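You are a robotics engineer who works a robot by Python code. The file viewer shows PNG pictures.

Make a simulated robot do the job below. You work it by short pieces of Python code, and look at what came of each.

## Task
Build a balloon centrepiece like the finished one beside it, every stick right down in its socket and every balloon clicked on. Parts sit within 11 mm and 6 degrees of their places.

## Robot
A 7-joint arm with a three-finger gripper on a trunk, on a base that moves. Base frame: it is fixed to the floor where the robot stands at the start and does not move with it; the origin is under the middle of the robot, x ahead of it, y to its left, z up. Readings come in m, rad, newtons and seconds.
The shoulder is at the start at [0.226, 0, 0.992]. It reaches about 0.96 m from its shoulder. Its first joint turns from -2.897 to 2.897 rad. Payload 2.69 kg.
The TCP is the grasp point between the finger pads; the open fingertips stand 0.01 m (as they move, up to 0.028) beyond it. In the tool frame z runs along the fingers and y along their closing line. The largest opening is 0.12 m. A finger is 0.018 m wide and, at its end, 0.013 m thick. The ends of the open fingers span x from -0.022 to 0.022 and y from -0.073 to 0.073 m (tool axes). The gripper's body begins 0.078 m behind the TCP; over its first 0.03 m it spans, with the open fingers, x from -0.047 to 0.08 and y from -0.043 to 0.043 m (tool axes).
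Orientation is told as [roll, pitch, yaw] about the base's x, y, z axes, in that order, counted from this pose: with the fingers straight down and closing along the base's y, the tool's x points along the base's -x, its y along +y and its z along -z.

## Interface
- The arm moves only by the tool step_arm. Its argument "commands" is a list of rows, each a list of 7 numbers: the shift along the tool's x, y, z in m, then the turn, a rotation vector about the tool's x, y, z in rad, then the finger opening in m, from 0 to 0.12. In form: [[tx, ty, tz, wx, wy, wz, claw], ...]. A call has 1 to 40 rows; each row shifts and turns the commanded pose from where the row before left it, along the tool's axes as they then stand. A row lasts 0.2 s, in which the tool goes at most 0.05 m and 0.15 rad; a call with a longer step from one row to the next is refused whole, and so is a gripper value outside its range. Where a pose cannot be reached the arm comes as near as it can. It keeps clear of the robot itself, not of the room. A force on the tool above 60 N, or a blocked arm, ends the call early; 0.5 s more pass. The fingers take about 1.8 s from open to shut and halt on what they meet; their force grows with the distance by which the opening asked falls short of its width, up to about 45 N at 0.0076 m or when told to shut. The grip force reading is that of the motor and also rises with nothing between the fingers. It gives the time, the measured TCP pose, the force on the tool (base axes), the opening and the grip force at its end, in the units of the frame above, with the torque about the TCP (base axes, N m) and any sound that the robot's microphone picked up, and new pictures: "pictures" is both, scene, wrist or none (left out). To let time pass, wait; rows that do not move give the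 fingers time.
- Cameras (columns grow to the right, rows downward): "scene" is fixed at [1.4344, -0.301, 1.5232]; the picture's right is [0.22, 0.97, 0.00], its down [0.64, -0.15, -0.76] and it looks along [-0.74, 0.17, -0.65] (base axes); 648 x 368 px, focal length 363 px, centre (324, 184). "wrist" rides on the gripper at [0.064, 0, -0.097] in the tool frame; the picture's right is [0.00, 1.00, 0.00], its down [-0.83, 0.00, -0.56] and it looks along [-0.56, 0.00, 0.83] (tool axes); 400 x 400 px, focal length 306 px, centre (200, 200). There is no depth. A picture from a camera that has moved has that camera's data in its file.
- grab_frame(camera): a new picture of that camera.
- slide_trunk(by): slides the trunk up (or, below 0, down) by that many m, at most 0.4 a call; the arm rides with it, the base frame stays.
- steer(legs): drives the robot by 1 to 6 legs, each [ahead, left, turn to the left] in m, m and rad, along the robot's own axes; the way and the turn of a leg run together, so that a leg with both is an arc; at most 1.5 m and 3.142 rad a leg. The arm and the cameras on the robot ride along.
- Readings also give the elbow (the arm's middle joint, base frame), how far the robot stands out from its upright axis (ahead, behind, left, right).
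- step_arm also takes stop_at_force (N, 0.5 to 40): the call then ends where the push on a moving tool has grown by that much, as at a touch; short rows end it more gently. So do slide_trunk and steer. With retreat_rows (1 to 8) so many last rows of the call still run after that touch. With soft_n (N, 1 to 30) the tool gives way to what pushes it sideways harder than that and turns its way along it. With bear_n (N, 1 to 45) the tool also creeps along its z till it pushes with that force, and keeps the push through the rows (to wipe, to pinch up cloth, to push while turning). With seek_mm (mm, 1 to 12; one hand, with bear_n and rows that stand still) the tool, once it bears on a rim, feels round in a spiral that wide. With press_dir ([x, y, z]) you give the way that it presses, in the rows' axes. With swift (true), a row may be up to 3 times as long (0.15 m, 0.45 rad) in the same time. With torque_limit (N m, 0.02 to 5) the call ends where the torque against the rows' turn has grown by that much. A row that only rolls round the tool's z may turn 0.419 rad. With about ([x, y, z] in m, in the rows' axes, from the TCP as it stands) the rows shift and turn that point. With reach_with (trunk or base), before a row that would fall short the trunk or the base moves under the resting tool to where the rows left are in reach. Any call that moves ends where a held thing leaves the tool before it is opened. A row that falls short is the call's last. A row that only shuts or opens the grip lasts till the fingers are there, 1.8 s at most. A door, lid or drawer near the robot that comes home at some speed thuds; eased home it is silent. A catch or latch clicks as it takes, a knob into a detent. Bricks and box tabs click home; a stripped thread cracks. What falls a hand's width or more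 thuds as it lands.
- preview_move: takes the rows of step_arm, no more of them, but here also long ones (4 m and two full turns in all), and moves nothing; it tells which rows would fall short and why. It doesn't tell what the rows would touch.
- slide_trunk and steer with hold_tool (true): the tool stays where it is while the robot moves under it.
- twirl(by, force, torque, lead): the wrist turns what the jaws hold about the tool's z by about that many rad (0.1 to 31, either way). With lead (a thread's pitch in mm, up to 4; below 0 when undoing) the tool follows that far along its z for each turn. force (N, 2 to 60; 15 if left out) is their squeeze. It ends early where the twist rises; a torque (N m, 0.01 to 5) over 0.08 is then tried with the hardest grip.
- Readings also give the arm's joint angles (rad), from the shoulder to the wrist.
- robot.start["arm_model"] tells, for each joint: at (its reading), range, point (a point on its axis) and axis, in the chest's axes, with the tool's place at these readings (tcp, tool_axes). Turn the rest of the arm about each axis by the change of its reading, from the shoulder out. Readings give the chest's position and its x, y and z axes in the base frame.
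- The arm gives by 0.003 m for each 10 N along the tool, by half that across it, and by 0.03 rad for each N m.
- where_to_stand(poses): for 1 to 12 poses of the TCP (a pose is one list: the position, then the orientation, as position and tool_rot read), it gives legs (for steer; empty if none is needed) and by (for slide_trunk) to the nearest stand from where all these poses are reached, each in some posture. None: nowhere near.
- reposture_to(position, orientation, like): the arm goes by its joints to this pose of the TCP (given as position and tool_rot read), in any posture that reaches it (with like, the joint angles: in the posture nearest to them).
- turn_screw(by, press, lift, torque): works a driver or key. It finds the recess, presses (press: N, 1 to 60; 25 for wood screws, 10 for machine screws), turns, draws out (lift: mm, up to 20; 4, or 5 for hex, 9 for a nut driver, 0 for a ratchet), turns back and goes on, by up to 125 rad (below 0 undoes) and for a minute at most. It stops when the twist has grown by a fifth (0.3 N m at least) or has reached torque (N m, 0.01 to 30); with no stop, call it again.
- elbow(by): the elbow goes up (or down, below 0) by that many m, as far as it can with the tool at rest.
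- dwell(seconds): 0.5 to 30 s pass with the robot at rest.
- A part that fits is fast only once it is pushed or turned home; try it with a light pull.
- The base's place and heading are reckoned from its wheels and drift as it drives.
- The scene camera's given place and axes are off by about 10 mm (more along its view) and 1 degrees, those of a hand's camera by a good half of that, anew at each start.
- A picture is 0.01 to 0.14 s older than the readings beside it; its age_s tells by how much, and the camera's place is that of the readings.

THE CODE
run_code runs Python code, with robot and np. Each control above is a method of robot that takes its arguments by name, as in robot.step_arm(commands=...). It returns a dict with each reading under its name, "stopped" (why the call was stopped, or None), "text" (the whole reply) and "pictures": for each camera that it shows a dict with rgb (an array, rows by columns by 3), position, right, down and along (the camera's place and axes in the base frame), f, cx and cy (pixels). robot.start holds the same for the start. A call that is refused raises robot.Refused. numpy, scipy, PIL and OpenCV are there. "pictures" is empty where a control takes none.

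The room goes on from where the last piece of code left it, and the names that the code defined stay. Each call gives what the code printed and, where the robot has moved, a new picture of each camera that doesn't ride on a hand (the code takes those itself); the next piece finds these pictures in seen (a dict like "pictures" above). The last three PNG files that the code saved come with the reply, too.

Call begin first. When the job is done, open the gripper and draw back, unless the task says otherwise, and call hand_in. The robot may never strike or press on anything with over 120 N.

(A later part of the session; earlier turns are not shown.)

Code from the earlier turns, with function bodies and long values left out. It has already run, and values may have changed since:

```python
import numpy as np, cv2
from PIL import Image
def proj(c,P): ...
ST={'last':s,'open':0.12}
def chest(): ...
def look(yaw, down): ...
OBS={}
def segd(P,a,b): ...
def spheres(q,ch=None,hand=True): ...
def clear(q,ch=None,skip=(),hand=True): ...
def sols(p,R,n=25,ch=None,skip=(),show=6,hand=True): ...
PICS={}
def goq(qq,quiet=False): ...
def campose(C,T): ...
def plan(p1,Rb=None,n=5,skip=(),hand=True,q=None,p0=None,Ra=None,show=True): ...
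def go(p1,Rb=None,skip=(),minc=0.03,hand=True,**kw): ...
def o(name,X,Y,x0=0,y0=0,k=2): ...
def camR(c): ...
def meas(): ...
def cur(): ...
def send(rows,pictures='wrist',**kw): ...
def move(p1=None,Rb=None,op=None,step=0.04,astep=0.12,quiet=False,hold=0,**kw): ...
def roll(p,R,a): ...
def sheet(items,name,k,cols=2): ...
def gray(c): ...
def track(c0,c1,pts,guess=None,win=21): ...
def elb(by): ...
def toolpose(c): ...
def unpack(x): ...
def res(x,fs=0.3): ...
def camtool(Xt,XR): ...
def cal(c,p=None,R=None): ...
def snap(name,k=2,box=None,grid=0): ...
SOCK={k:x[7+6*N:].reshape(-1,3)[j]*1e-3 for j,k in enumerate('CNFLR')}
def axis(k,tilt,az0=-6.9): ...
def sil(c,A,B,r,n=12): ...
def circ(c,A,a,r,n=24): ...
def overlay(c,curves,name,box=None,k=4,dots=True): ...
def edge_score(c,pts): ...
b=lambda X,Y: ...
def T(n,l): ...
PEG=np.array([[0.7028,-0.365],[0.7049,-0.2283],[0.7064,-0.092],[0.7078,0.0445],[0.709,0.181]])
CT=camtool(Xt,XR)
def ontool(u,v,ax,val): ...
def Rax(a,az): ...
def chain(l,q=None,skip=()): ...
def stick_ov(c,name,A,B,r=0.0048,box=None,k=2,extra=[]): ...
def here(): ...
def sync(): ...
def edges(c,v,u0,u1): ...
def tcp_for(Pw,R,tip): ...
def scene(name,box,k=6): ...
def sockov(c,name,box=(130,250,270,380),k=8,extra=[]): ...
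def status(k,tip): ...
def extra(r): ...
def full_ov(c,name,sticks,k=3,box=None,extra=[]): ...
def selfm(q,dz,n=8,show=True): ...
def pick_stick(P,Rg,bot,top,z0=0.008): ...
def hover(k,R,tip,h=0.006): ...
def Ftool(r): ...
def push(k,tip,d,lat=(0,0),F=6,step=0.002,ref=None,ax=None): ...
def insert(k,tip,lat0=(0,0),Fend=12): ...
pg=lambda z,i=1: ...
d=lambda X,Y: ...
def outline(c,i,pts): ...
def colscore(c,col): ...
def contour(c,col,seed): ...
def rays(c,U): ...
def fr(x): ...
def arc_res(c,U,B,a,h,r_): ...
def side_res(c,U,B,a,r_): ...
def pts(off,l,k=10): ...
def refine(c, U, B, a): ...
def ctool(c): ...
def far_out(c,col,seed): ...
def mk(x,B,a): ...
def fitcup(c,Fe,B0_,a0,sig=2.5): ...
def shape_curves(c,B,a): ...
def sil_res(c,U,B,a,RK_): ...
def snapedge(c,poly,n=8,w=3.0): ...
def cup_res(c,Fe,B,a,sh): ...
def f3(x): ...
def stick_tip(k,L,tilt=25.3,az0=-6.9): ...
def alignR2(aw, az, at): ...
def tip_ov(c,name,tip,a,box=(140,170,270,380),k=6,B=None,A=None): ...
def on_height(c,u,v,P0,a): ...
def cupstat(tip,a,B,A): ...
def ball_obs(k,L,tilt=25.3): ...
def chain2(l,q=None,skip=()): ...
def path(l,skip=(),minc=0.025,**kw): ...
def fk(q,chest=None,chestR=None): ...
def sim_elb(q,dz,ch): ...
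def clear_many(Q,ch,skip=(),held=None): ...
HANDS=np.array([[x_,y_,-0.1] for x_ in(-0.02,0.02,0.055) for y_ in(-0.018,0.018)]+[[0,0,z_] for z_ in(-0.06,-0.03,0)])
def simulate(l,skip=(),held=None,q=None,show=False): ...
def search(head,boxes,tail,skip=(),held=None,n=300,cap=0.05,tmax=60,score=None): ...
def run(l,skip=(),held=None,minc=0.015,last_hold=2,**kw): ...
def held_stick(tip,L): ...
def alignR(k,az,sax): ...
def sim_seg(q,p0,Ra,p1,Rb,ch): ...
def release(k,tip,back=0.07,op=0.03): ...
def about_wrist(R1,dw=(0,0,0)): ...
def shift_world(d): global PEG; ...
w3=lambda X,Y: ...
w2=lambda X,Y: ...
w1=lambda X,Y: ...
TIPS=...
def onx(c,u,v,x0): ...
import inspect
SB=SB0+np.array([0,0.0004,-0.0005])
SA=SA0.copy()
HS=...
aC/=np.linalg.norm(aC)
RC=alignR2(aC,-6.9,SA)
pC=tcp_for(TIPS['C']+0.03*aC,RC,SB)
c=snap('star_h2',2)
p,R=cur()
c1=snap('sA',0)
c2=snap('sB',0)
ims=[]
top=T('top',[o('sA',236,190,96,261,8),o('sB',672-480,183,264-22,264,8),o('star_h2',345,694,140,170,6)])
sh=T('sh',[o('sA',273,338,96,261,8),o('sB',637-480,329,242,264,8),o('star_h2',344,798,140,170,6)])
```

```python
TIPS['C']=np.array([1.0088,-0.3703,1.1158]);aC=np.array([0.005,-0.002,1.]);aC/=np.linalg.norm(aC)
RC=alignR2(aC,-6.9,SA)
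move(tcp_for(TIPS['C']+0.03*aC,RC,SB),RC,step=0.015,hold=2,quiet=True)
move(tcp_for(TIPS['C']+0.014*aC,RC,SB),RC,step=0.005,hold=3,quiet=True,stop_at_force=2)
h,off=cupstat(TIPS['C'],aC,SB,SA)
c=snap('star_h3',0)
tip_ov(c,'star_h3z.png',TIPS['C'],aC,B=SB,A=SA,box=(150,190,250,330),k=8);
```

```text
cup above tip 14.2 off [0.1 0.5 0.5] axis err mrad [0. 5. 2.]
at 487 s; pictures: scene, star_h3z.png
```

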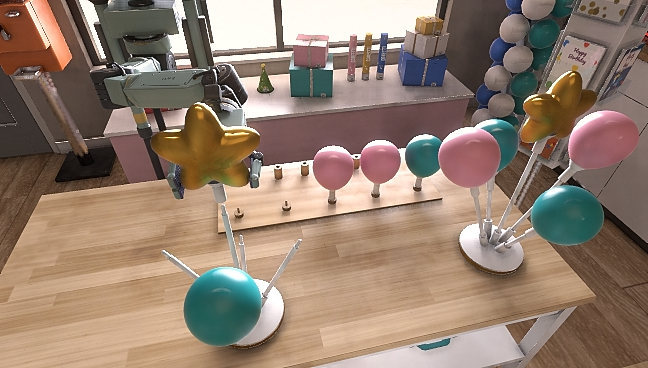

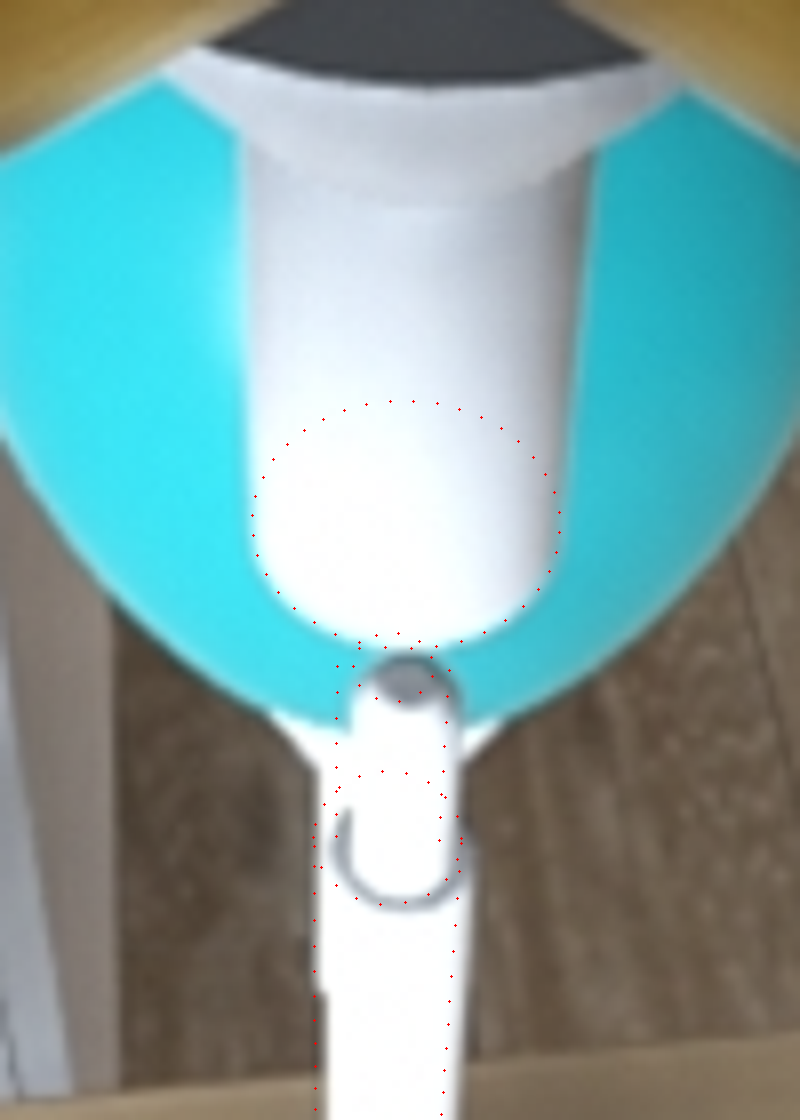

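```python
p,R=here()
TIPS['C']=TIPS['C']+R@np.array([0,0.0007,-0.0005])
r,h=push('C',SB,0.009,(0.0002,-0.001),F=2,ref=TIPS['C'],ax=aC)
h,off=cupstat(TIPS['C'],aC,SB,SA)
c=snap('star_h4',0)
tip_ov(c,'star_h4z.png',TIPS['C'],aC,B=SB,A=SA,box=(150,190,250,330),k=8);
```

```text
h 5.1 off [ 0.1 -0.3] Ftool [ 0.   0.1 -0.1] T [-0.01 -0.04 -0.01] op 0.103 None []
cup above tip 5.1 off [-0.   0.1 -0.3] axis err mrad [0. 4. 2.]
at 489 s; pictures: scene, star_h4z.png
```

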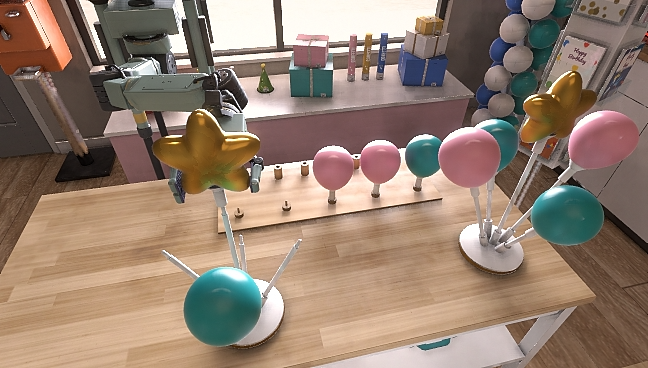

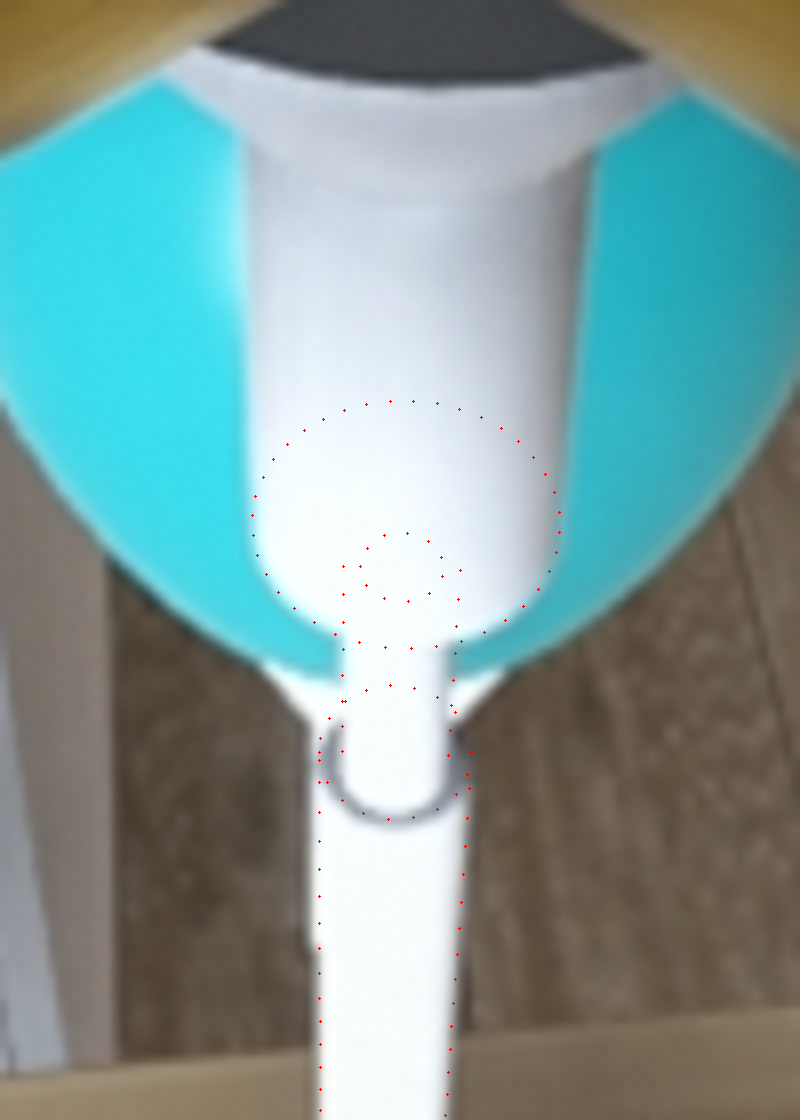

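```python
for i in range(4):
    r,h=push('C',SB,0.004,(0,0),F=2,ref=TIPS['C'],ax=aC)
    if r['stopped'] or abs(Ftool(r)[0])>1.2: break
c=snap('star_h5',2)
tip_ov(c,'star_h5z.png',TIPS['C'],aC,B=SB,A=SA,box=(150,190,250,330),k=8);
```

```text
h -1.5 off [-2.4 -0.6] Ftool [ 0.1 -0.2  0. ] T [-0.01 -0.02  0.01] op 0.103 None []
h -3.0 off [-0.8  0.2] Ftool [-0.5 -0.1  0.1] T [-0.02  0.   -0.04] op 0.103 None []
h -8.7 off [ 0.5 -0.1] Ftool [-0.3 -0.2  0.2] T [ 0.   -0.02  0.01] op 0.103 None []
h -11.8 off [-0.4  0.6] Ftool [-0.3  0.  -0.1] T [-0.01  0.01  0.01] op 0.103 None []
at 496 s; pictures: scene, star_h5.png, star_h5z.png
```

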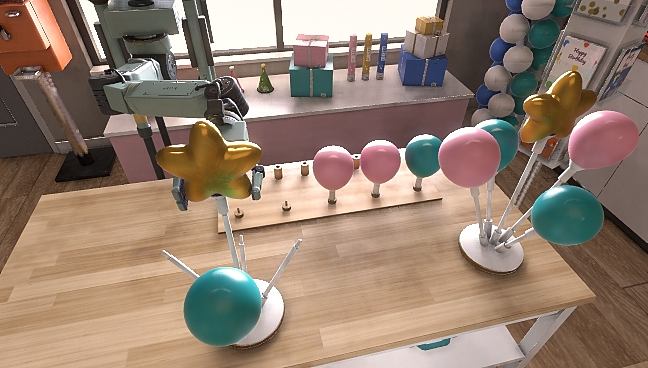

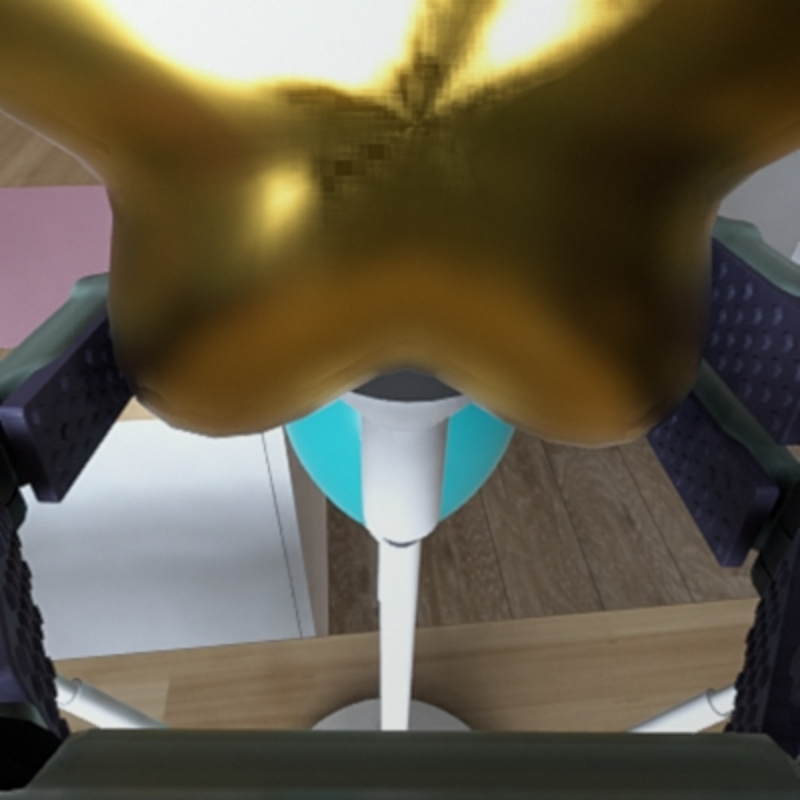

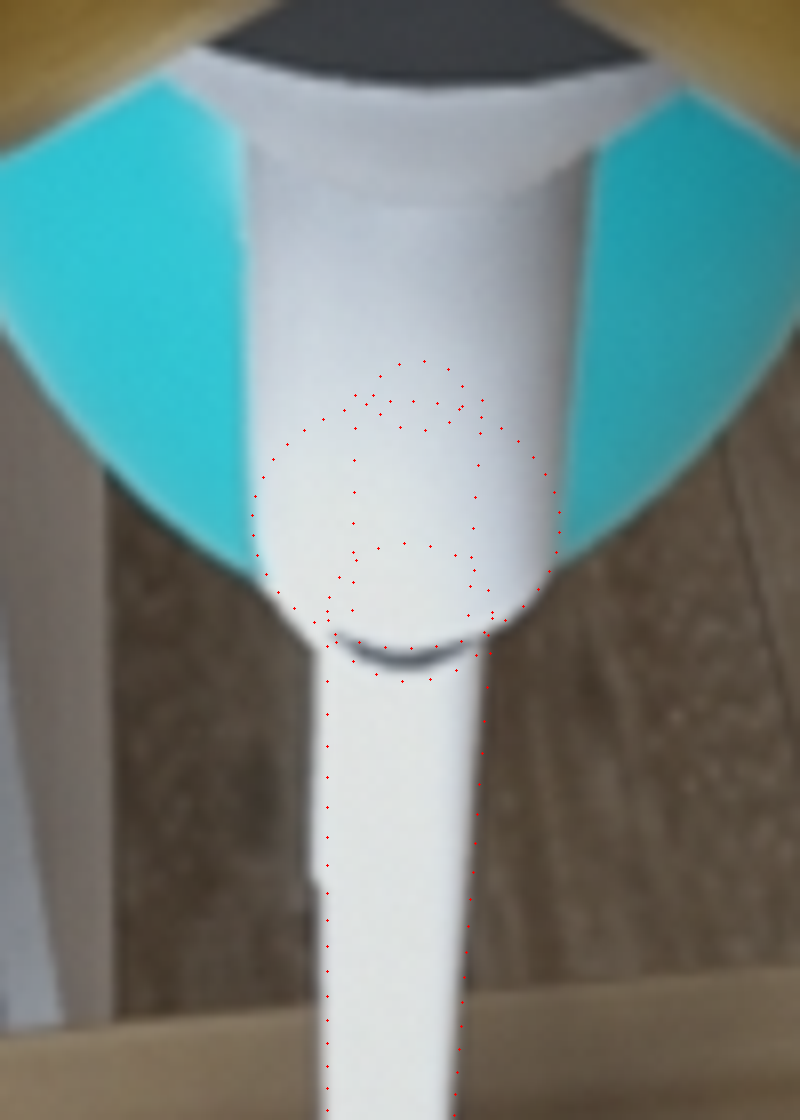

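```python
nrm=np.cross(SA,[0,1,0]);nrm/=np.linalg.norm(nrm)
for hh in (0.088,0.092,0.096):
    print(hh,proj(CT,(SB+hh*SA-0.024*nrm)[None])*2)
p,R=here();n_=R@nrm;print('yaw',np.degrees(np.arctan2(n_[1],n_[0])))
for i in range(4):
    r,h=push('C',SB,0.004,(0,0),F=5,ref=TIPS['C'],ax=aC)
    if r['stopped'] or abs(Ftool(r)[0])>4 or 'heard' in r['text']: break
c=snap('star_h6',2)
```

```text
0.088 [[418.3863 183.8491]]
0.092 [[419.8969 146.2171]]
0.096 [[421.5407 105.2675]]
yaw -6.7572105944048255
h -15.3 off [0.1 0.5] Ftool [-0.   0.2 -0.1] T [-0.03 -0.04 -0.  ] op 0.103 None []
h -19.1 off [ 0.4 -0.1] Ftool [ 0.1 -0.1  0.2] T [0.   0.03 0.01] op 0.103 None []
h -21.3 off [-0.4 -0.7] Ftool [ 3.3  0.  -0.4] T [0.02 0.04 0.  ] op 0.103 None ['heard: snap']
at 501 s; pictures: scene, star_h6.png
```

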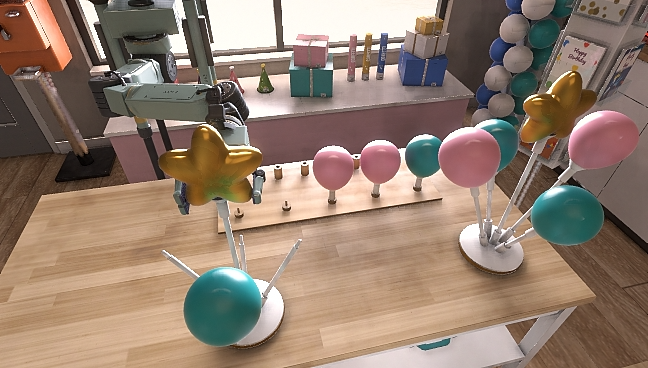

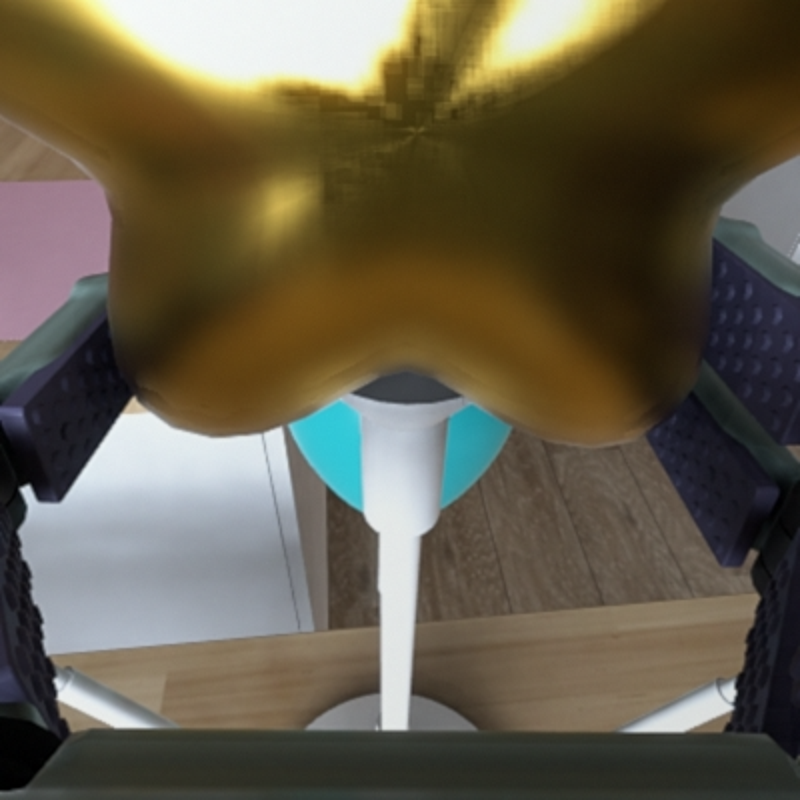

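```python
r,h=push('C',SB,-0.0015,(0,0),F=5,ref=TIPS['C'],ax=aC)
r=send([[0,0,0,0,0,0,0.11]]*3);r=send([[0,0,0,0,0,0,0.12]]*3);print(r['opening'],Ftool(r),extra(r))
p,R=cur();back=-np.array([R[0,2],R[1,2],0]);back/=np.linalg.norm(back)
r=move(p+0.07*back,R,step=0.006,hold=2,stop_at_force=2);print(extra(r))
c=snap('star_done',2)
cS=TIPS['C']-0.02*aC+0.094*aC;yS=np.array([np.sin(np.radians(6.9)),np.cos(np.radians(6.9)),0])
for i,t in enumerate(np.radians([0,72,144,216,288])):
    OBS['S%d'%i]=(cS,cS+0.055*(np.cos(t)*aC+np.sin(t)*yS),0.027)
OBS['C']=(SOCK['C'],TIPS['C']+0.03*aC,0.014)
```

```text
h -20.7 off [-0.1  0.6] Ftool [ 2.8 -0.2 -0.2] T [ 0.02  0.01 -0.03] op 0.103 None []
0.1195 [-0.047   0.0848 -0.1153] ['mean force: [-0.13, -0.07, -0.03]']
t 507.2 p [0.9388, -0.3626, 1.138] rot [0.008, 1.427, 3.035] F [-0.6, -0.3, -0.3] T [0.05, 0.01, -0.03] op 0.1195 g 0.1 
   q [0.288, 1.785, -1.459, 1.457, 0.386, -1.319, -1.749] elb [0.5371, -0.6501, 1.1158] trunk [-0.612, 0.001] stop None {}
   err mm/mrad [array([ 0.2, -0.6, -0.9]), array([0. , 4.3, 5.8]), array([ 0.1, -0.5, -1. ])]
['mean force: [-0.44, -0.03, -0.08]']
at 507 s; pictures: scene, star_done.png
```

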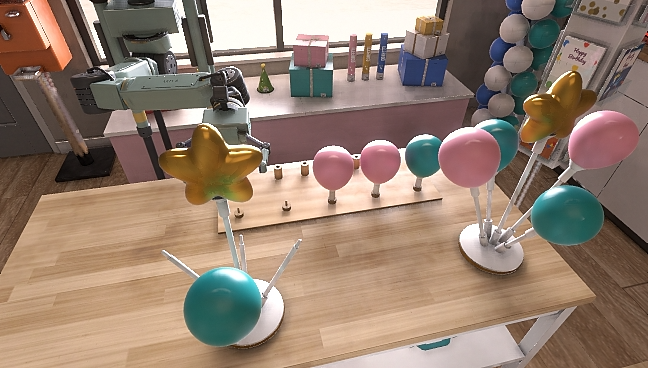

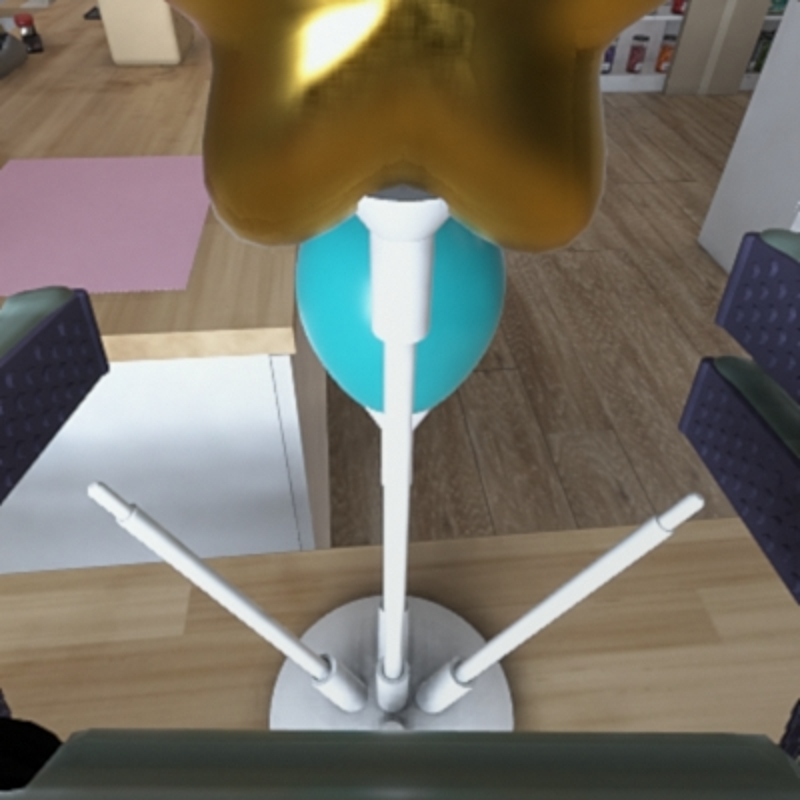

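```python
q=np.array(ST['last']['joint angles']);t,TR,P,_=fk(q,*chest());print('wrist dist',np.linalg.norm(t-P[5]),TR.T@(P[5]-t),TR.T@(P[6]-t));print(HANDS)
print(PEG)
for i in range(5): OBS['p%d'%i]=(np.array([*PEG[i],0.79]),np.array([*PEG[i],0.813]),0.004)
def pickpose(i,az,dn,back=0):
    R=look(az,dn);return np.array([*PEG[i],0.8185])-R@np.array([0,-0.0015,0.0135+back]),R
Wd=np.linalg.norm(t-P[5])
def handcl(p,R,skip):
    C=np.vstack([p+np.outer(np.linspace(-0.12,-Wd,12),R[:,2]),(p-Wd*R[:,2])[None],p+HANDS[:6]@R.T]);rad=np.r_[[0.048]*12,0.06,[0.03]*6]
    return min(((segd(C,a,b)-rad-r_).min().round(3),k) for k,(a,b,r_) in OBS.items() if k not in skip)
for i in (2,3,4):
    for dn in (14,17):
        print(i,dn,[(az,)+tuple(handcl(*pickpose(i,az,dn),['b%d'%j for j in range(i+1)]+['p%d'%i])) for az in (30,40,45,50,55,60,65,70)].__repr__().replace('np.float64',''))
```

```text
wrist dist 0.23539959678344913 [ 0.0001  0.     -0.2354] [ 0.      0.     -0.1654]
[[-0.02  -0.018 -0.1  ]
 [-0.02   0.018 -0.1  ]
 [ 0.02  -0.018 -0.1  ]
 [ 0.02   0.018 -0.1  ]
 [ 0.055 -0.018 -0.1  ]
 [ 0.055  0.018 -0.1  ]
 [ 0.     0.    -0.06 ]
 [ 0.     0.    -0.03 ]
 [ 0.     0.     0.   ]]
[[ 0.703  -0.3701]
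 [ 0.7038 -0.2327]
 [ 0.7052 -0.0972]
 [ 0.7064  0.0383]
 [ 0.7076  0.1738]]
2 14 [(30, (-0.015), 'h1'), (40, (-0.013), 'h0'), (45, (-0.013), 'h0'), (50, (-0.007), 'h0'), (55, (0.002), 'h0'), (60, (0.014), 'h0'), (65, (0.006), 'p1'), (70, (-0.002), 'p1')]
2 17 [(30, (-0.009), 'h1'), (40, (-0.003), 'h0'), (45, (-0.003), 'h0'), (50, (0.002), 'h0'), (55, (0.01), 'h0'), (60, (0.017), 'p1'), (65, (0.008), 'p1'), (70, (0.001), 'p1')]
3 14 [(30, (-0.017), 'h2'), (40, (-0.016), 'h2'), (45, (-0.008), 'h1'), (50, (-0.014), 'h1'), (55, (-0.012), 'h1'), (60, (-0.004), 'h1'), (65, (0.006), 'p2'), (70, (-0.002), 'p2')]
3 17 [(30, (-0.009), 'h2'), (40, (-0.007), 'h2'), (45, (-0.001), 'h2'), (50, (-0.001), 'h1'), (55, (-0.0), 'h1'), (60, (0.007), 'h1'), (65, (0.009), 'p2'), (70, (0.001), 'p2')]
4 14 [(30, (-0.02), 'h4'), (40, (-0.008), 'h3'), (45, (-0.011), 'h3'), (50, (-0.009), 'h3'), (55, (-0.002), 'h2'), (60, (-0.003), 'h2'), (65, (0.004), 'h2'), (70, (-0.002), 'p3')]
4 17 [(30, (-0.013), 'h4'), (40, (0.002), 'h3'), (45, (-0.001), 'h3'), (50, (0.001), 'h3'), (55, (0.008), 'h3'), (60, (0.01), 'h2'), (65, (0.009), 'p3'), (70, (0.001), 'p3')]
at 507 s; pictures: none, as the robot has not moved
```

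```python
p,R=cur()
pre=pickpose(2,61,16,0.075);pre=(pre[0]+[0,0,0.01],pre[1])
fin=pickpose(2,61,16)
print(pre[0],fin[0])
def sc_q(q): return 0.02*min(abs(q[5]),0.6)-(0.05 if q[5]>0 else 0)
head=[(p+[-0.08,0.01,0.0],R)]
LP=search(head,[([0.62,-0.36,0.98,15,10],[0.8,-0.25,1.12,50,30])],[(pre[0]+[0,-0.02,0.06],pre[1]),pre],(),None,n=400,cap=0.03,tmax=50,score=sc_q)
print(simulate(LP+[fin],('b2','p2'),None,show=True)[:2])
```

```text
[ 0.6653 -0.1724  0.8529] [ 0.7002 -0.1093  0.8222]
tried 400 score 0.02890171980832866
   [ 0.859 -0.352  1.139] [ 0.35  1.81 -1.43  1.74  0.4  -1.53 -1.68] elb [ 0.53 -0.67  1.13] margin 0.36 (np.float64(0.03211687029672), 'S2')
   [ 0.799 -0.253  1.075] [ 0.44  1.7  -1.4   1.92  0.54 -1.09 -1.85] elb [ 0.53 -0.71  1.09] margin 0.36 (np.float64(0.10158674214233848), 'S2')
   [ 0.665 -0.192  0.913] [ 0.57  1.46 -1.68  2.13  0.36 -0.53 -2.01] elb [ 0.51 -0.75  0.99] margin 0.44 (np.float64(0.017173351439130617), 'b2')
   [ 0.665 -0.172  0.853] [ 0.53  1.31 -1.74  2.05  0.22 -0.53 -2.03] elb [ 0.51 -0.73  0.94] margin 0.45 (np.float64(0.006824085814214266), 'b2')
   [ 0.859 -0.352  1.139] [ 0.35  1.81 -1.43  1.74  0.4  -1.53 -1.68] elb [ 0.53 -0.67  1.13] margin 0.36 (np.float64(0.03211687029672), 'S2')
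   [ 0.799 -0.253  1.075] [ 0.44  1.7  -1.4   1.92  0.54 -1.09 -1.85] elb [ 0.53 -0.71  1.09] margin 0.36 (np.float64(0.10158674214233848), 'S2')
   [ 0.665 -0.192  0.913] [ 0.57  1.46 -1.68  2.13  0.36 -0.53 -2.01] elb [ 0.51 -0.75  0.99] margin 0.44 (np.float64(0.07295317941745195), 'h0')
   [ 0.665 -0.172  0.853] [ 0.53  1.31 -1.74  2.05  0.22 -0.53 -2.03] elb [ 0.51 -0.73  0.94] margin 0.45 (np.float64(0.0181893785301198), 'h0')
   [ 0.7   -0.109  0.822] [ 0.33  1.25 -1.71  1.8   0.18 -0.47 -2.03] elb [ 0.53 -0.66  0.92] margin 0.55 (np.float64(0.0072212057002417895), 'table')
(np.float64(0.0072212057002417895), np.float64(0.3561758292602537))
at 507 s; pictures: none, as the robot has not moved
```

```python
pre=pickpose(2,61,16,0.095);pre=(pre[0]+[0,0,0.008],pre[1])
LP2=[LP[0],(np.array([0.74,-0.27,1.06]),look(35,18)),(pre[0]+[0,-0.02,0.07],pre[1]),0.06,pre]
print(LP[1][1][:,2])
print(simulate(LP2,(),None,show=True)[:2])
print(simulate(LP2+[fin],('b2','p2'),None,show=True)[:2])
r=run(LP2[:1],(),None,step=0.025)
send([[0,0,0,0,0,0,0.046]]*2)
r=run(LP2[1:],(),None,step=0.03,astep=0.1)
c=snap('pk2a',2)
```

```text
[ 0.8682  0.4234 -0.2588]
   [ 0.859 -0.352  1.139] [ 0.35  1.81 -1.43  1.74  0.4  -1.53 -1.68] elb [ 0.53 -0.67  1.13] margin 0.36 (np.float64(0.03211687029672), 'S2')
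   [ 0.74 -0.27  1.06] [ 0.59  1.68 -1.37  2.11  0.66 -1.   -1.93] elb [ 0.51 -0.75  1.08] margin 0.36 (np.float64(0.10398623466561752), 'S2')
   [ 0.656 -0.209  0.926] [ 0.63  1.44 -1.64  2.19  0.44 -0.56 -2.1 ] elb [ 0.5  -0.77  0.99] margin 0.37 (np.float64(0.036591441054882316), 'b2')
   0.06 [ 0.61  1.62 -1.73  2.19  0.24 -0.49 -1.76] elb [ 0.51 -0.76  1.05] margin 0.38 (np.float64(0.036591441054882316), 'b2')
   [ 0.656 -0.189  0.856] [ 0.55  1.43 -1.82  2.11  0.08 -0.51 -1.79] elb [ 0.51 -0.74  0.98] margin 0.39 (np.float64(0.022357571725856784), 'h0')
(np.float64(0.022357571725856784), np.float64(0.3561758292602537))
   [ 0.859 -0.352  1.139] [ 0.35  1.81 -1.43  1.74  0.4  -1.53 -1.68] elb [ 0.53 -0.67  1.13] margin 0.36 (np.float64(0.03211687029672), 'S2')
   [ 0.74 -0.27  1.06] [ 0.59  1.68 -1.37  2.11  0.66 -1.   -1.93] elb [ 0.51 -0.75  1.08] margin 0.36 (np.float64(0.10398623466561752), 'S2')
   [ 0.656 -0.209  0.926] [ 0.63  1.44 -1.64  2.19  0.44 -0.56 -2.1 ] elb [ 0.5  -0.77  0.99] margin 0.37 (np.float64(0.08822726368010354), 'h0')
   0.06 [ 0.61  1.62 -1.73  2.19  0.24 -0.49 -1.76] elb [ 0.51 -0.76  1.05] margin 0.38 (np.float64(0.08822726368010354), 'h0')
   [ 0.656 -0.189  0.856] [ 0.55  1.43 -1.82  2.11  0.08 -0.51 -1.79] elb [ 0.51 -0.74  0.98] margin 0.39 (np.float64(0.022357571725856784), 'h0')
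   [ 0.7   -0.109  0.822] [ 0.31  1.35 -1.79  1.8   0.05 -0.46 -1.79] elb [ 0.54 -0.66  0.95] margin 0.49 (np.float64(0.0072211495379432), 'table')
(np.float64(0.0072211495379432), np.float64(0.3561758292602537))
0 cl 0.032 [0.346, 1.819, -1.426, 1.728, 0.415, -1.525, -1.679] elb [0.5304, -0.6701, 1.126] None []
0 cl 0.104 [0.586, 1.679, -1.354, 2.112, 0.672, -1.005, -1.941] elb [0.507, -0.7554, 1.0809] None []
1 cl 0.037 [0.625, 1.449, -1.63, 2.18, 0.456, -0.557, -2.093] elb [0.5017, -0.7654, 0.9894] None []
elbow [0.606, 1.611, -1.726, 2.178, 0.255, -0.496, -1.77] [0.5069, -0.7609, 1.0467] None
3 cl 0.022 [0.553, 1.429, -1.815, 2.1, 0.087, -0.506, -1.796] elb [0.511, -0.7417, 0.9793] None []
at 516 s; pictures: scene, pk2a.png
```

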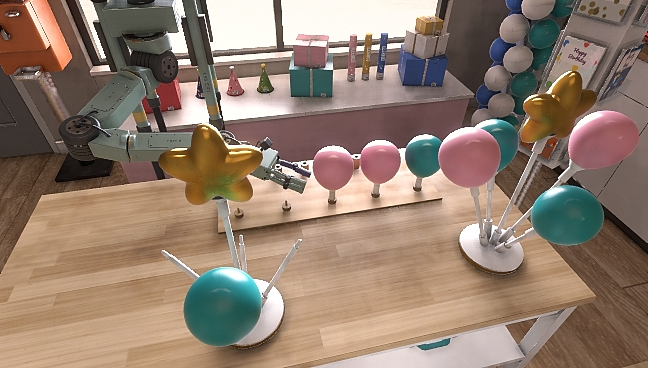

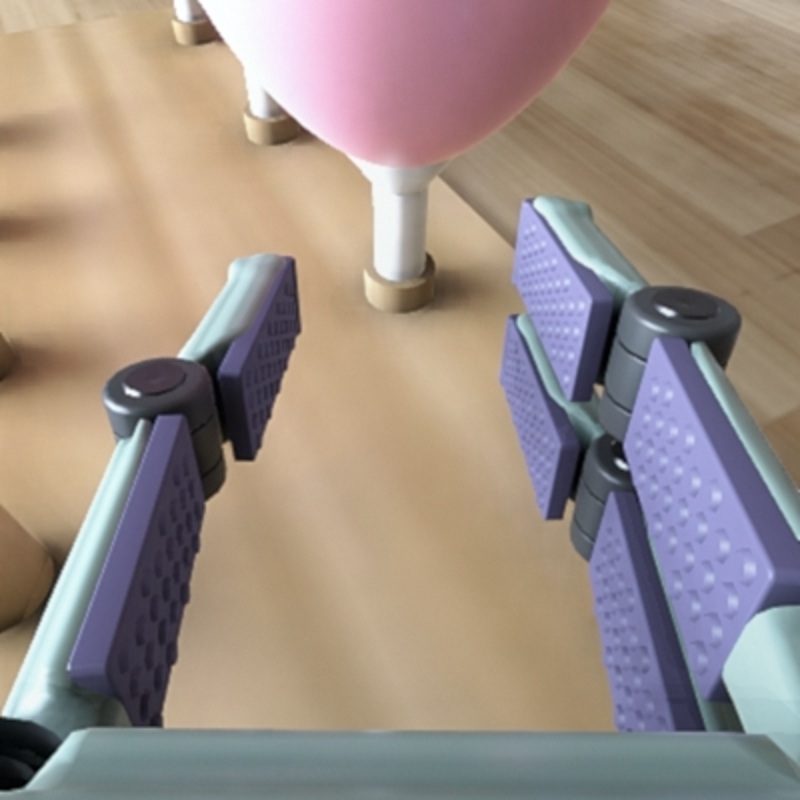

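```python
Zv=np.array([0,0,1.])
def peg_ov(c,i,name,k=8,w=40):
    B=np.array([*PEG[i],0.7992]);uv=proj(c,B[None])[0];x0=int(uv[0])-w;y0=max(0,int(uv[1])-int(1.7*w));print('box',x0,y0)
    return overlay(c,[circ(c,B,Zv,0.013,50),circ(c,B,Zv,0.009,40),circ(c,B-0.0102*Zv,Zv,0.013,50),circ(c,B+0.034*Zv,Zv,0.009,40)],name,(x0,y0,x0+2*w,y0+int(2.6*w)),k)
peg_ov(c,2,'pk2az.png');
```

```text
box 156 64
at 516 s; pictures: pk2az.png
```

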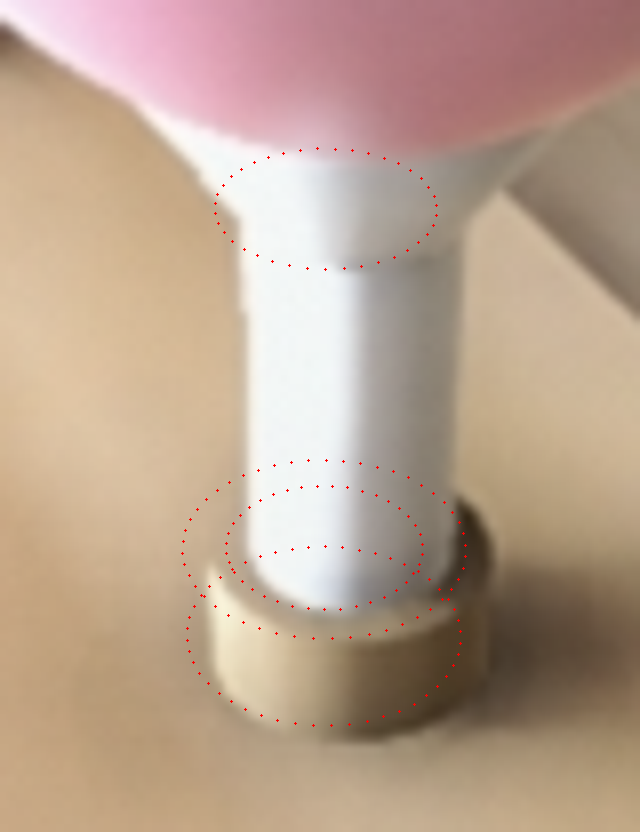

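```python
def peg_shift(c,i,du,dv):
    B=np.array([*PEG[i],0.7992]);uv=proj(c,B[None])[0];n_=on_height(c,uv[0]+du,uv[1]+dv,B,Zv);d_=n_[:2]-PEG[i];print('shift',d_*1000);return d_
d_=peg_shift(c,2,26/8,7/8);PEG[2:]=PEG[2:]+d_
mid=pickpose(2,61,16,0.03)
r=move(mid[0]+[0,0,0.002],mid[1],step=0.006,hold=3,stop_at_force=2.5);print(extra(r))
c=snap('pk2b',2);peg_ov(c,2,'pk2bz.png',k=7,w=50);
```

```text
shift [ 1.6162 -2.0094]
t 519.5 p [0.6872, -0.1367, 0.834] rot [-0.019, 1.289, -2.099] F [-0.4, -1.0, 0.2] T [0.01, 0.0, 0.01] op 0.0466 g 0.1 
   q [0.391, 1.377, -1.801, 1.904, 0.063, -0.48, -1.785] elb [0.5301, -0.6874, 0.9624] trunk [-0.612, 0.001] stop None {}
   err mm/mrad [array([-0.7, -0.2,  1.5]), array([ 0.4,  5.8, -3.8]), array([-2.3,  0.5,  2.9])]
['mean force: [0.01, 0.36, -0.22]']
box 151 83
at 519 s; pictures: scene, pk2b.png, pk2bz.png
```

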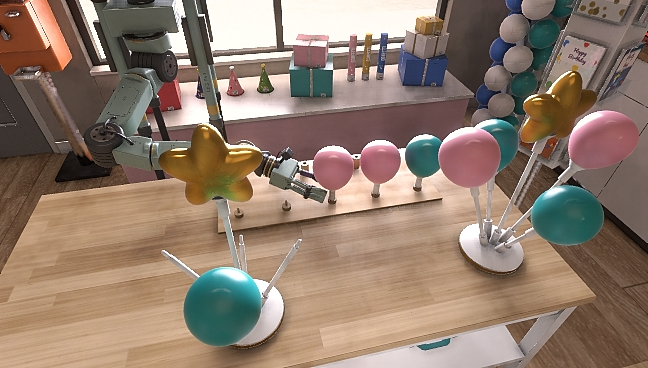

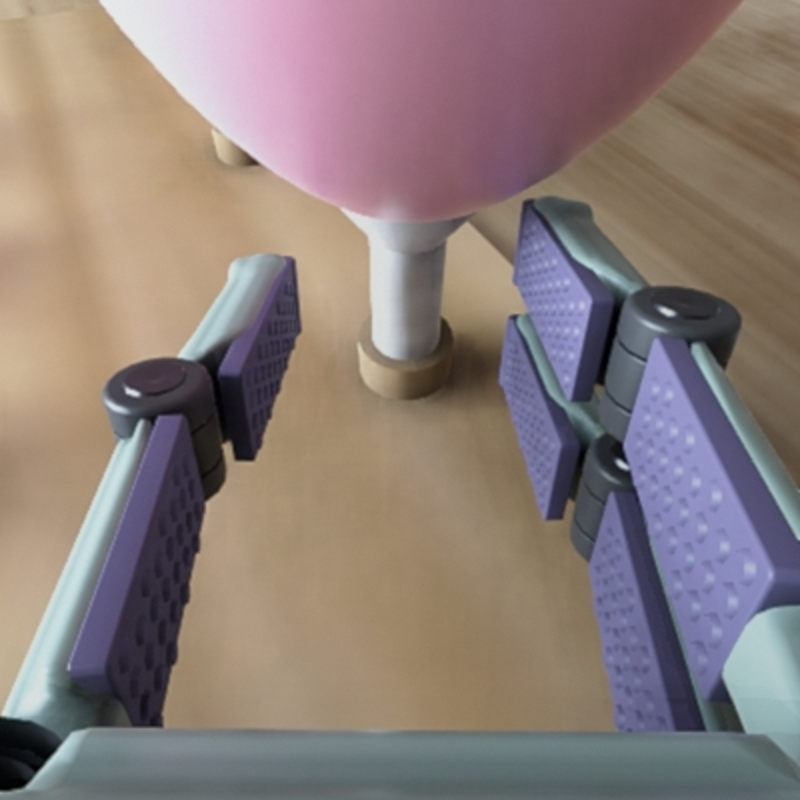

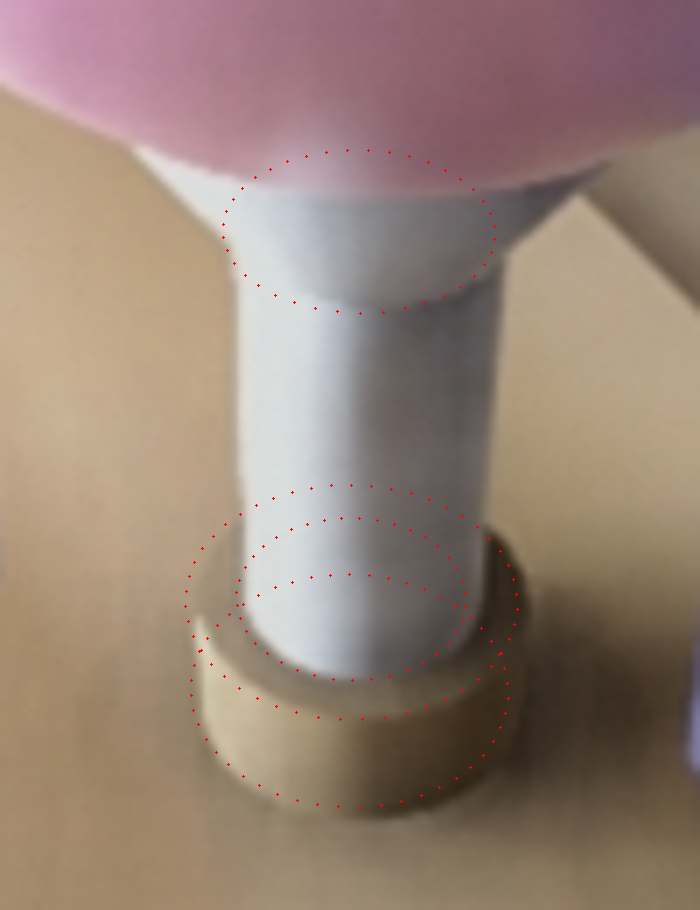

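```python
d_=peg_shift(c,2,11/7,0);PEG[2:]=PEG[2:]+d_
sync()
fin=pickpose(2,61,16)
r=move(fin[0],fin[1],step=0.004,hold=3,stop_at_force=2.5);print(extra(r))
def pegstat(i):
    p,R=here();v=R.T@(np.array([*PEG[i],0.8185])-p);print('cup in tool',(v*1000).round(1),'want (0,-1.5,13.5)');return v
v=pegstat(2)
c=snap('pk2c',2);peg_ov(c,2,'pk2cz.png',k=7,w=50);
```

```text
shift [ 0.7596 -0.4088]
t 521.9 p [0.7032, -0.1103, 0.8209] rot [-0.001, 1.291, -2.078] F [-0.6, 0.2, -0.2] T [0.0, -0.01, -0.05] op 0.0466 g 0.0 
   q [0.312, 1.354, -1.792, 1.785, 0.047, -0.436, -1.784] elb [0.535, -0.6594, 0.9558] trunk [-0.612, 0.001] stop None {}
   err mm/mrad [array([ 0.6,  1.4, -1.3]), array([-0.3,  0.5, -0.1]), array([ 2.2, -0.2, -1.9])]
['mean force: [0.19, -0.03, -0.42]']
cup in tool [ 1.2 -2.3 11.9] want (0,-1.5,13.5)
box 146 108
at 522 s; pictures: scene, pk2c.png, pk2cz.png
```

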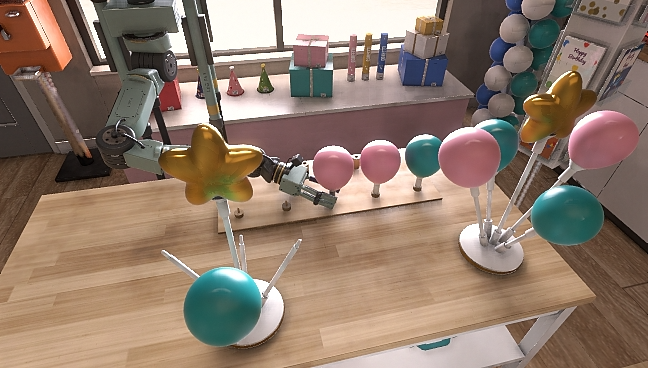

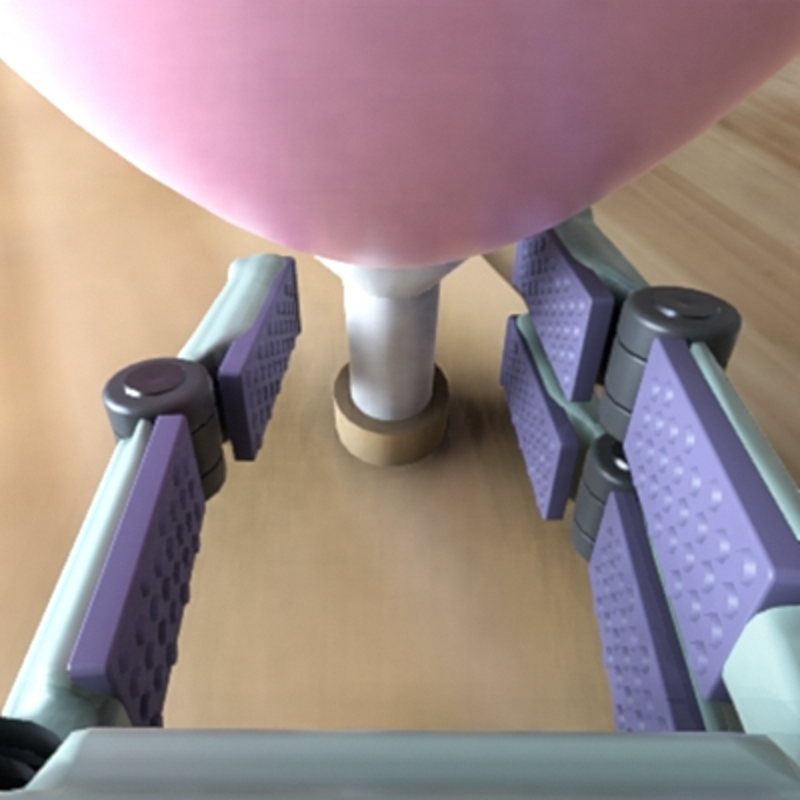

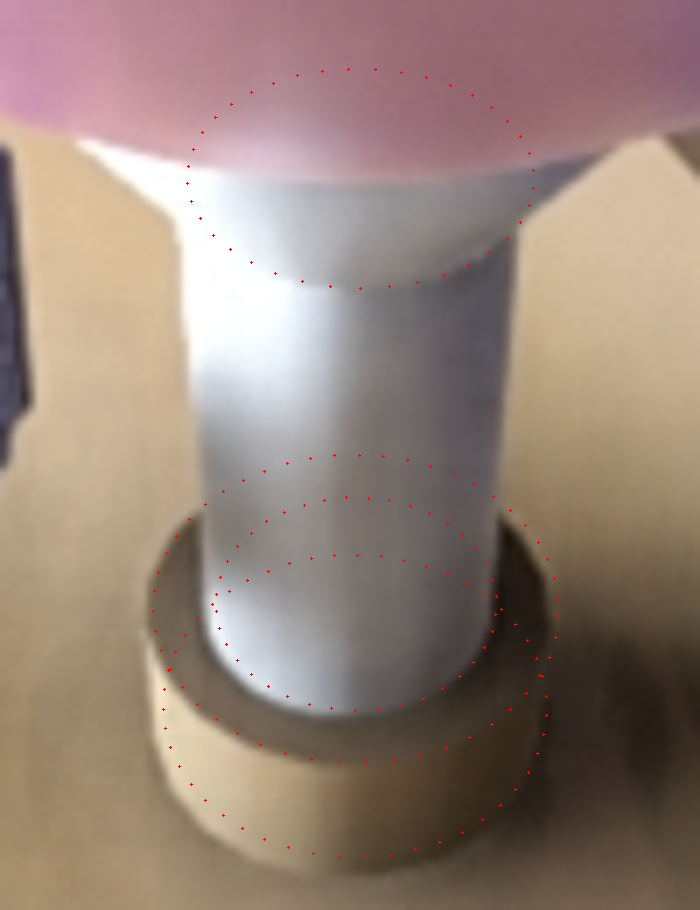

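```python
d_=peg_shift(c,2,-6/7,2/7);PEG[2:]=PEG[2:]+d_
def trim(i,want=np.array([0,-0.0015,0.0135])):
    for j in range(3):
        v=pegstat(i);e=v-want
        if abs(e[1])<0.0005 and abs(e[0])<0.0012 and abs(e[2])<0.002: break
        p,R=cur();move(p+R@(e*0.8),R,step=0.002,hold=3,quiet=True,stop_at_force=2.5)
    else: v=pegstat(i)
    return v
trim(2)
for op in (0.034,0.028,0.0225):
    r=send([[0,0,0,0,0,0,op]]*4);print(op,r['opening'],r['grip_force'],Ftool(r).round(1))
    if r['grip_force']>2: break
pegstat(2)
c=snap('pk2d',2)
```

```text
shift [-0.4204  0.0309]
cup in tool [ 1.2 -2.7 11.7] want (0,-1.5,13.5)
cup in tool [-1.  -3.1 14.2] want (0,-1.5,13.5)
cup in tool [ 0.9 -0.5 12.2] want (0,-1.5,13.5)
cup in tool [-0.9 -2.5 13.5] want (0,-1.5,13.5)
0.034 0.0337 0.0 [ 0.3  0.  -0.1]
0.028 0.0275 0.1 [-0.1 -0.1  0.1]
0.0225 0.0224 0.0 [0.2 0.5 0.2]
cup in tool [-0.9 -2.8 13.5] want (0,-1.5,13.5)
at 528 s; pictures: scene, pk2d.png
```

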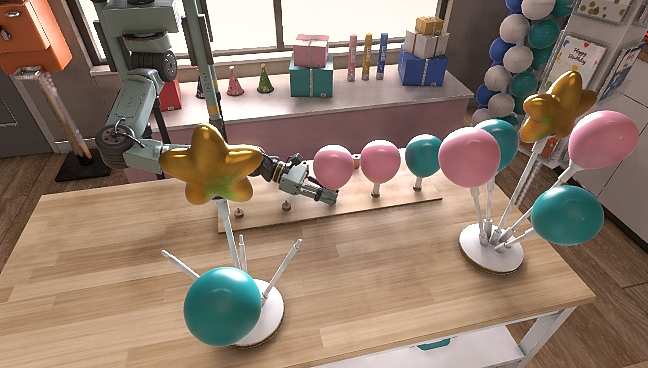

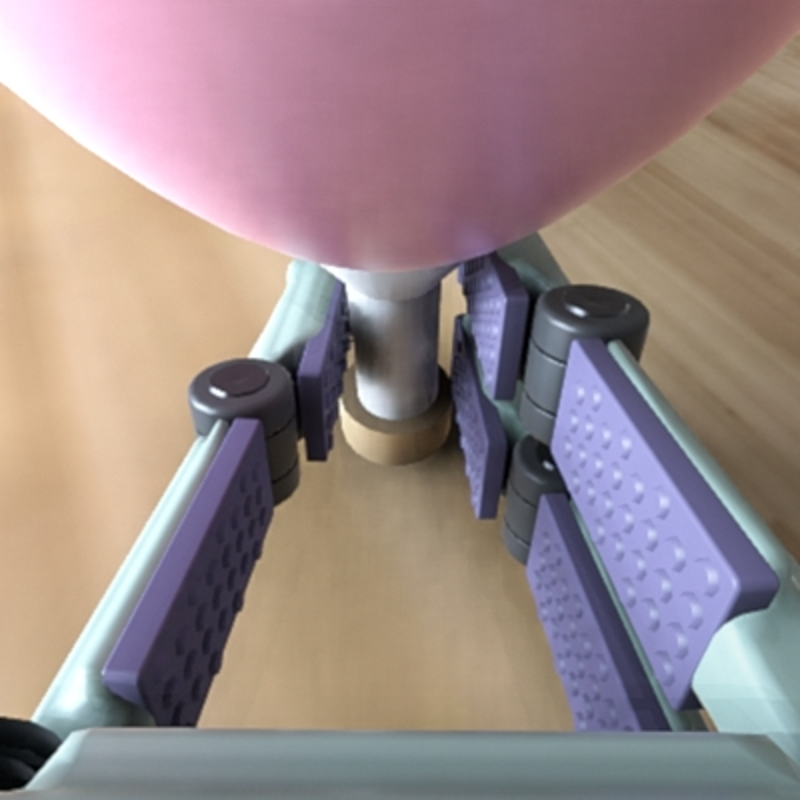

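```python
sync();p,R=cur();p_g=p.copy()
r=move(p+[0,0,0.012],R,step=0.0015,hold=3,stop_at_force=2);print(extra(r))
c=snap('pk2e',2)
```

```text
t 531.0 p [0.701, -0.1119, 0.8358] rot [-0.005, 1.292, -2.08] F [-0.5, 0.5, 0.1] T [0.03, 0.03, 0.01] op 0.0233 g 1.7 
   q [0.318, 1.389, -1.787, 1.813, 0.075, -0.45, -1.777] elb [0.5381, -0.6602, 0.9676] trunk [-0.612, 0.001] stop None {}
   err mm/mrad [array([-2.4,  0.2,  0.7]), array([0.6, 1.2, 1.4]), array([-1.5, -0.2, -0. ])]
['mean force: [-0.95, -0.1, -0.47]']
at 531 s; pictures: scene, pk2e.png
```

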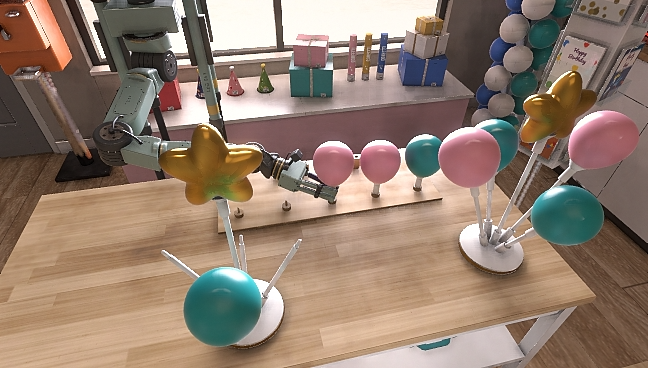

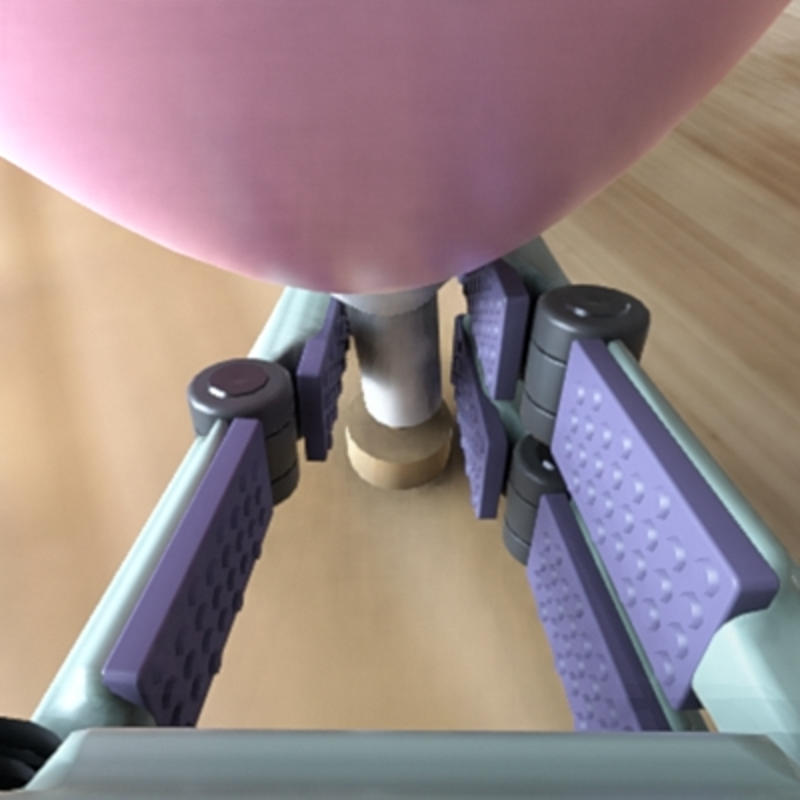

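```python
r=send([[0,0,0,0,0,0,0.019]]*4);print(r['opening'],r['grip_force'],Ftool(r).round(1))
p,R=cur()
r=move(p+[0,0,0.006],R,step=0.0015,hold=3,stop_at_force=2.5);print(extra(r))
if not r['stopped'] and np.linalg.norm(Ftool(r))<2.5:
    r=move(p+[0,0,0.024],R,step=0.002,hold=3,stop_at_force=2.5);print(extra(r))
c=snap('pk2f',2)
```

```text
0.0218 13.4 [-0.1 -2.4  0. ]
t 534.0 p [0.7012, -0.111, 0.8414] rot [-0.003, 1.29, -2.076] F [0.2, 0.4, -0.9] T [0.01, 0.03, -0.02] op 0.0218 g 12.8 
   q [0.316, 1.405, -1.785, 1.82, 0.087, -0.456, -1.773] elb [0.5402, -0.661, 0.9726] trunk [-0.612, 0.001] stop None {}
   err mm/mrad [array([-2.2,  1.1,  0.3]), array([-1.4,  1.7,  3.5]), array([-2.2,  0.8,  0.3])]
['mean force: [0.02, 0.06, 0.15]']
t 536.9 p [0.702, -0.1108, 0.8586] rot [-0.005, 1.29, -2.078] F [-0.4, -0.5, 0.0] T [0.01, 0.01, 0.03] op 0.0218 g 13.0 
   q [0.312, 1.452, -1.775, 1.833, 0.127, -0.461, -1.765] elb [0.5404, -0.6598, 0.9896] trunk [-0.612, 0.001] stop None {}
   err mm/mrad [array([-1.4,  1.3, -0.5]), array([-1.2,  2.2,  3.4]), array([-1.9,  0.8,  0. ])]
['mean force: [-0.3, -0.08, -0.17]']
at 537 s; pictures: scene, pk2f.png
```

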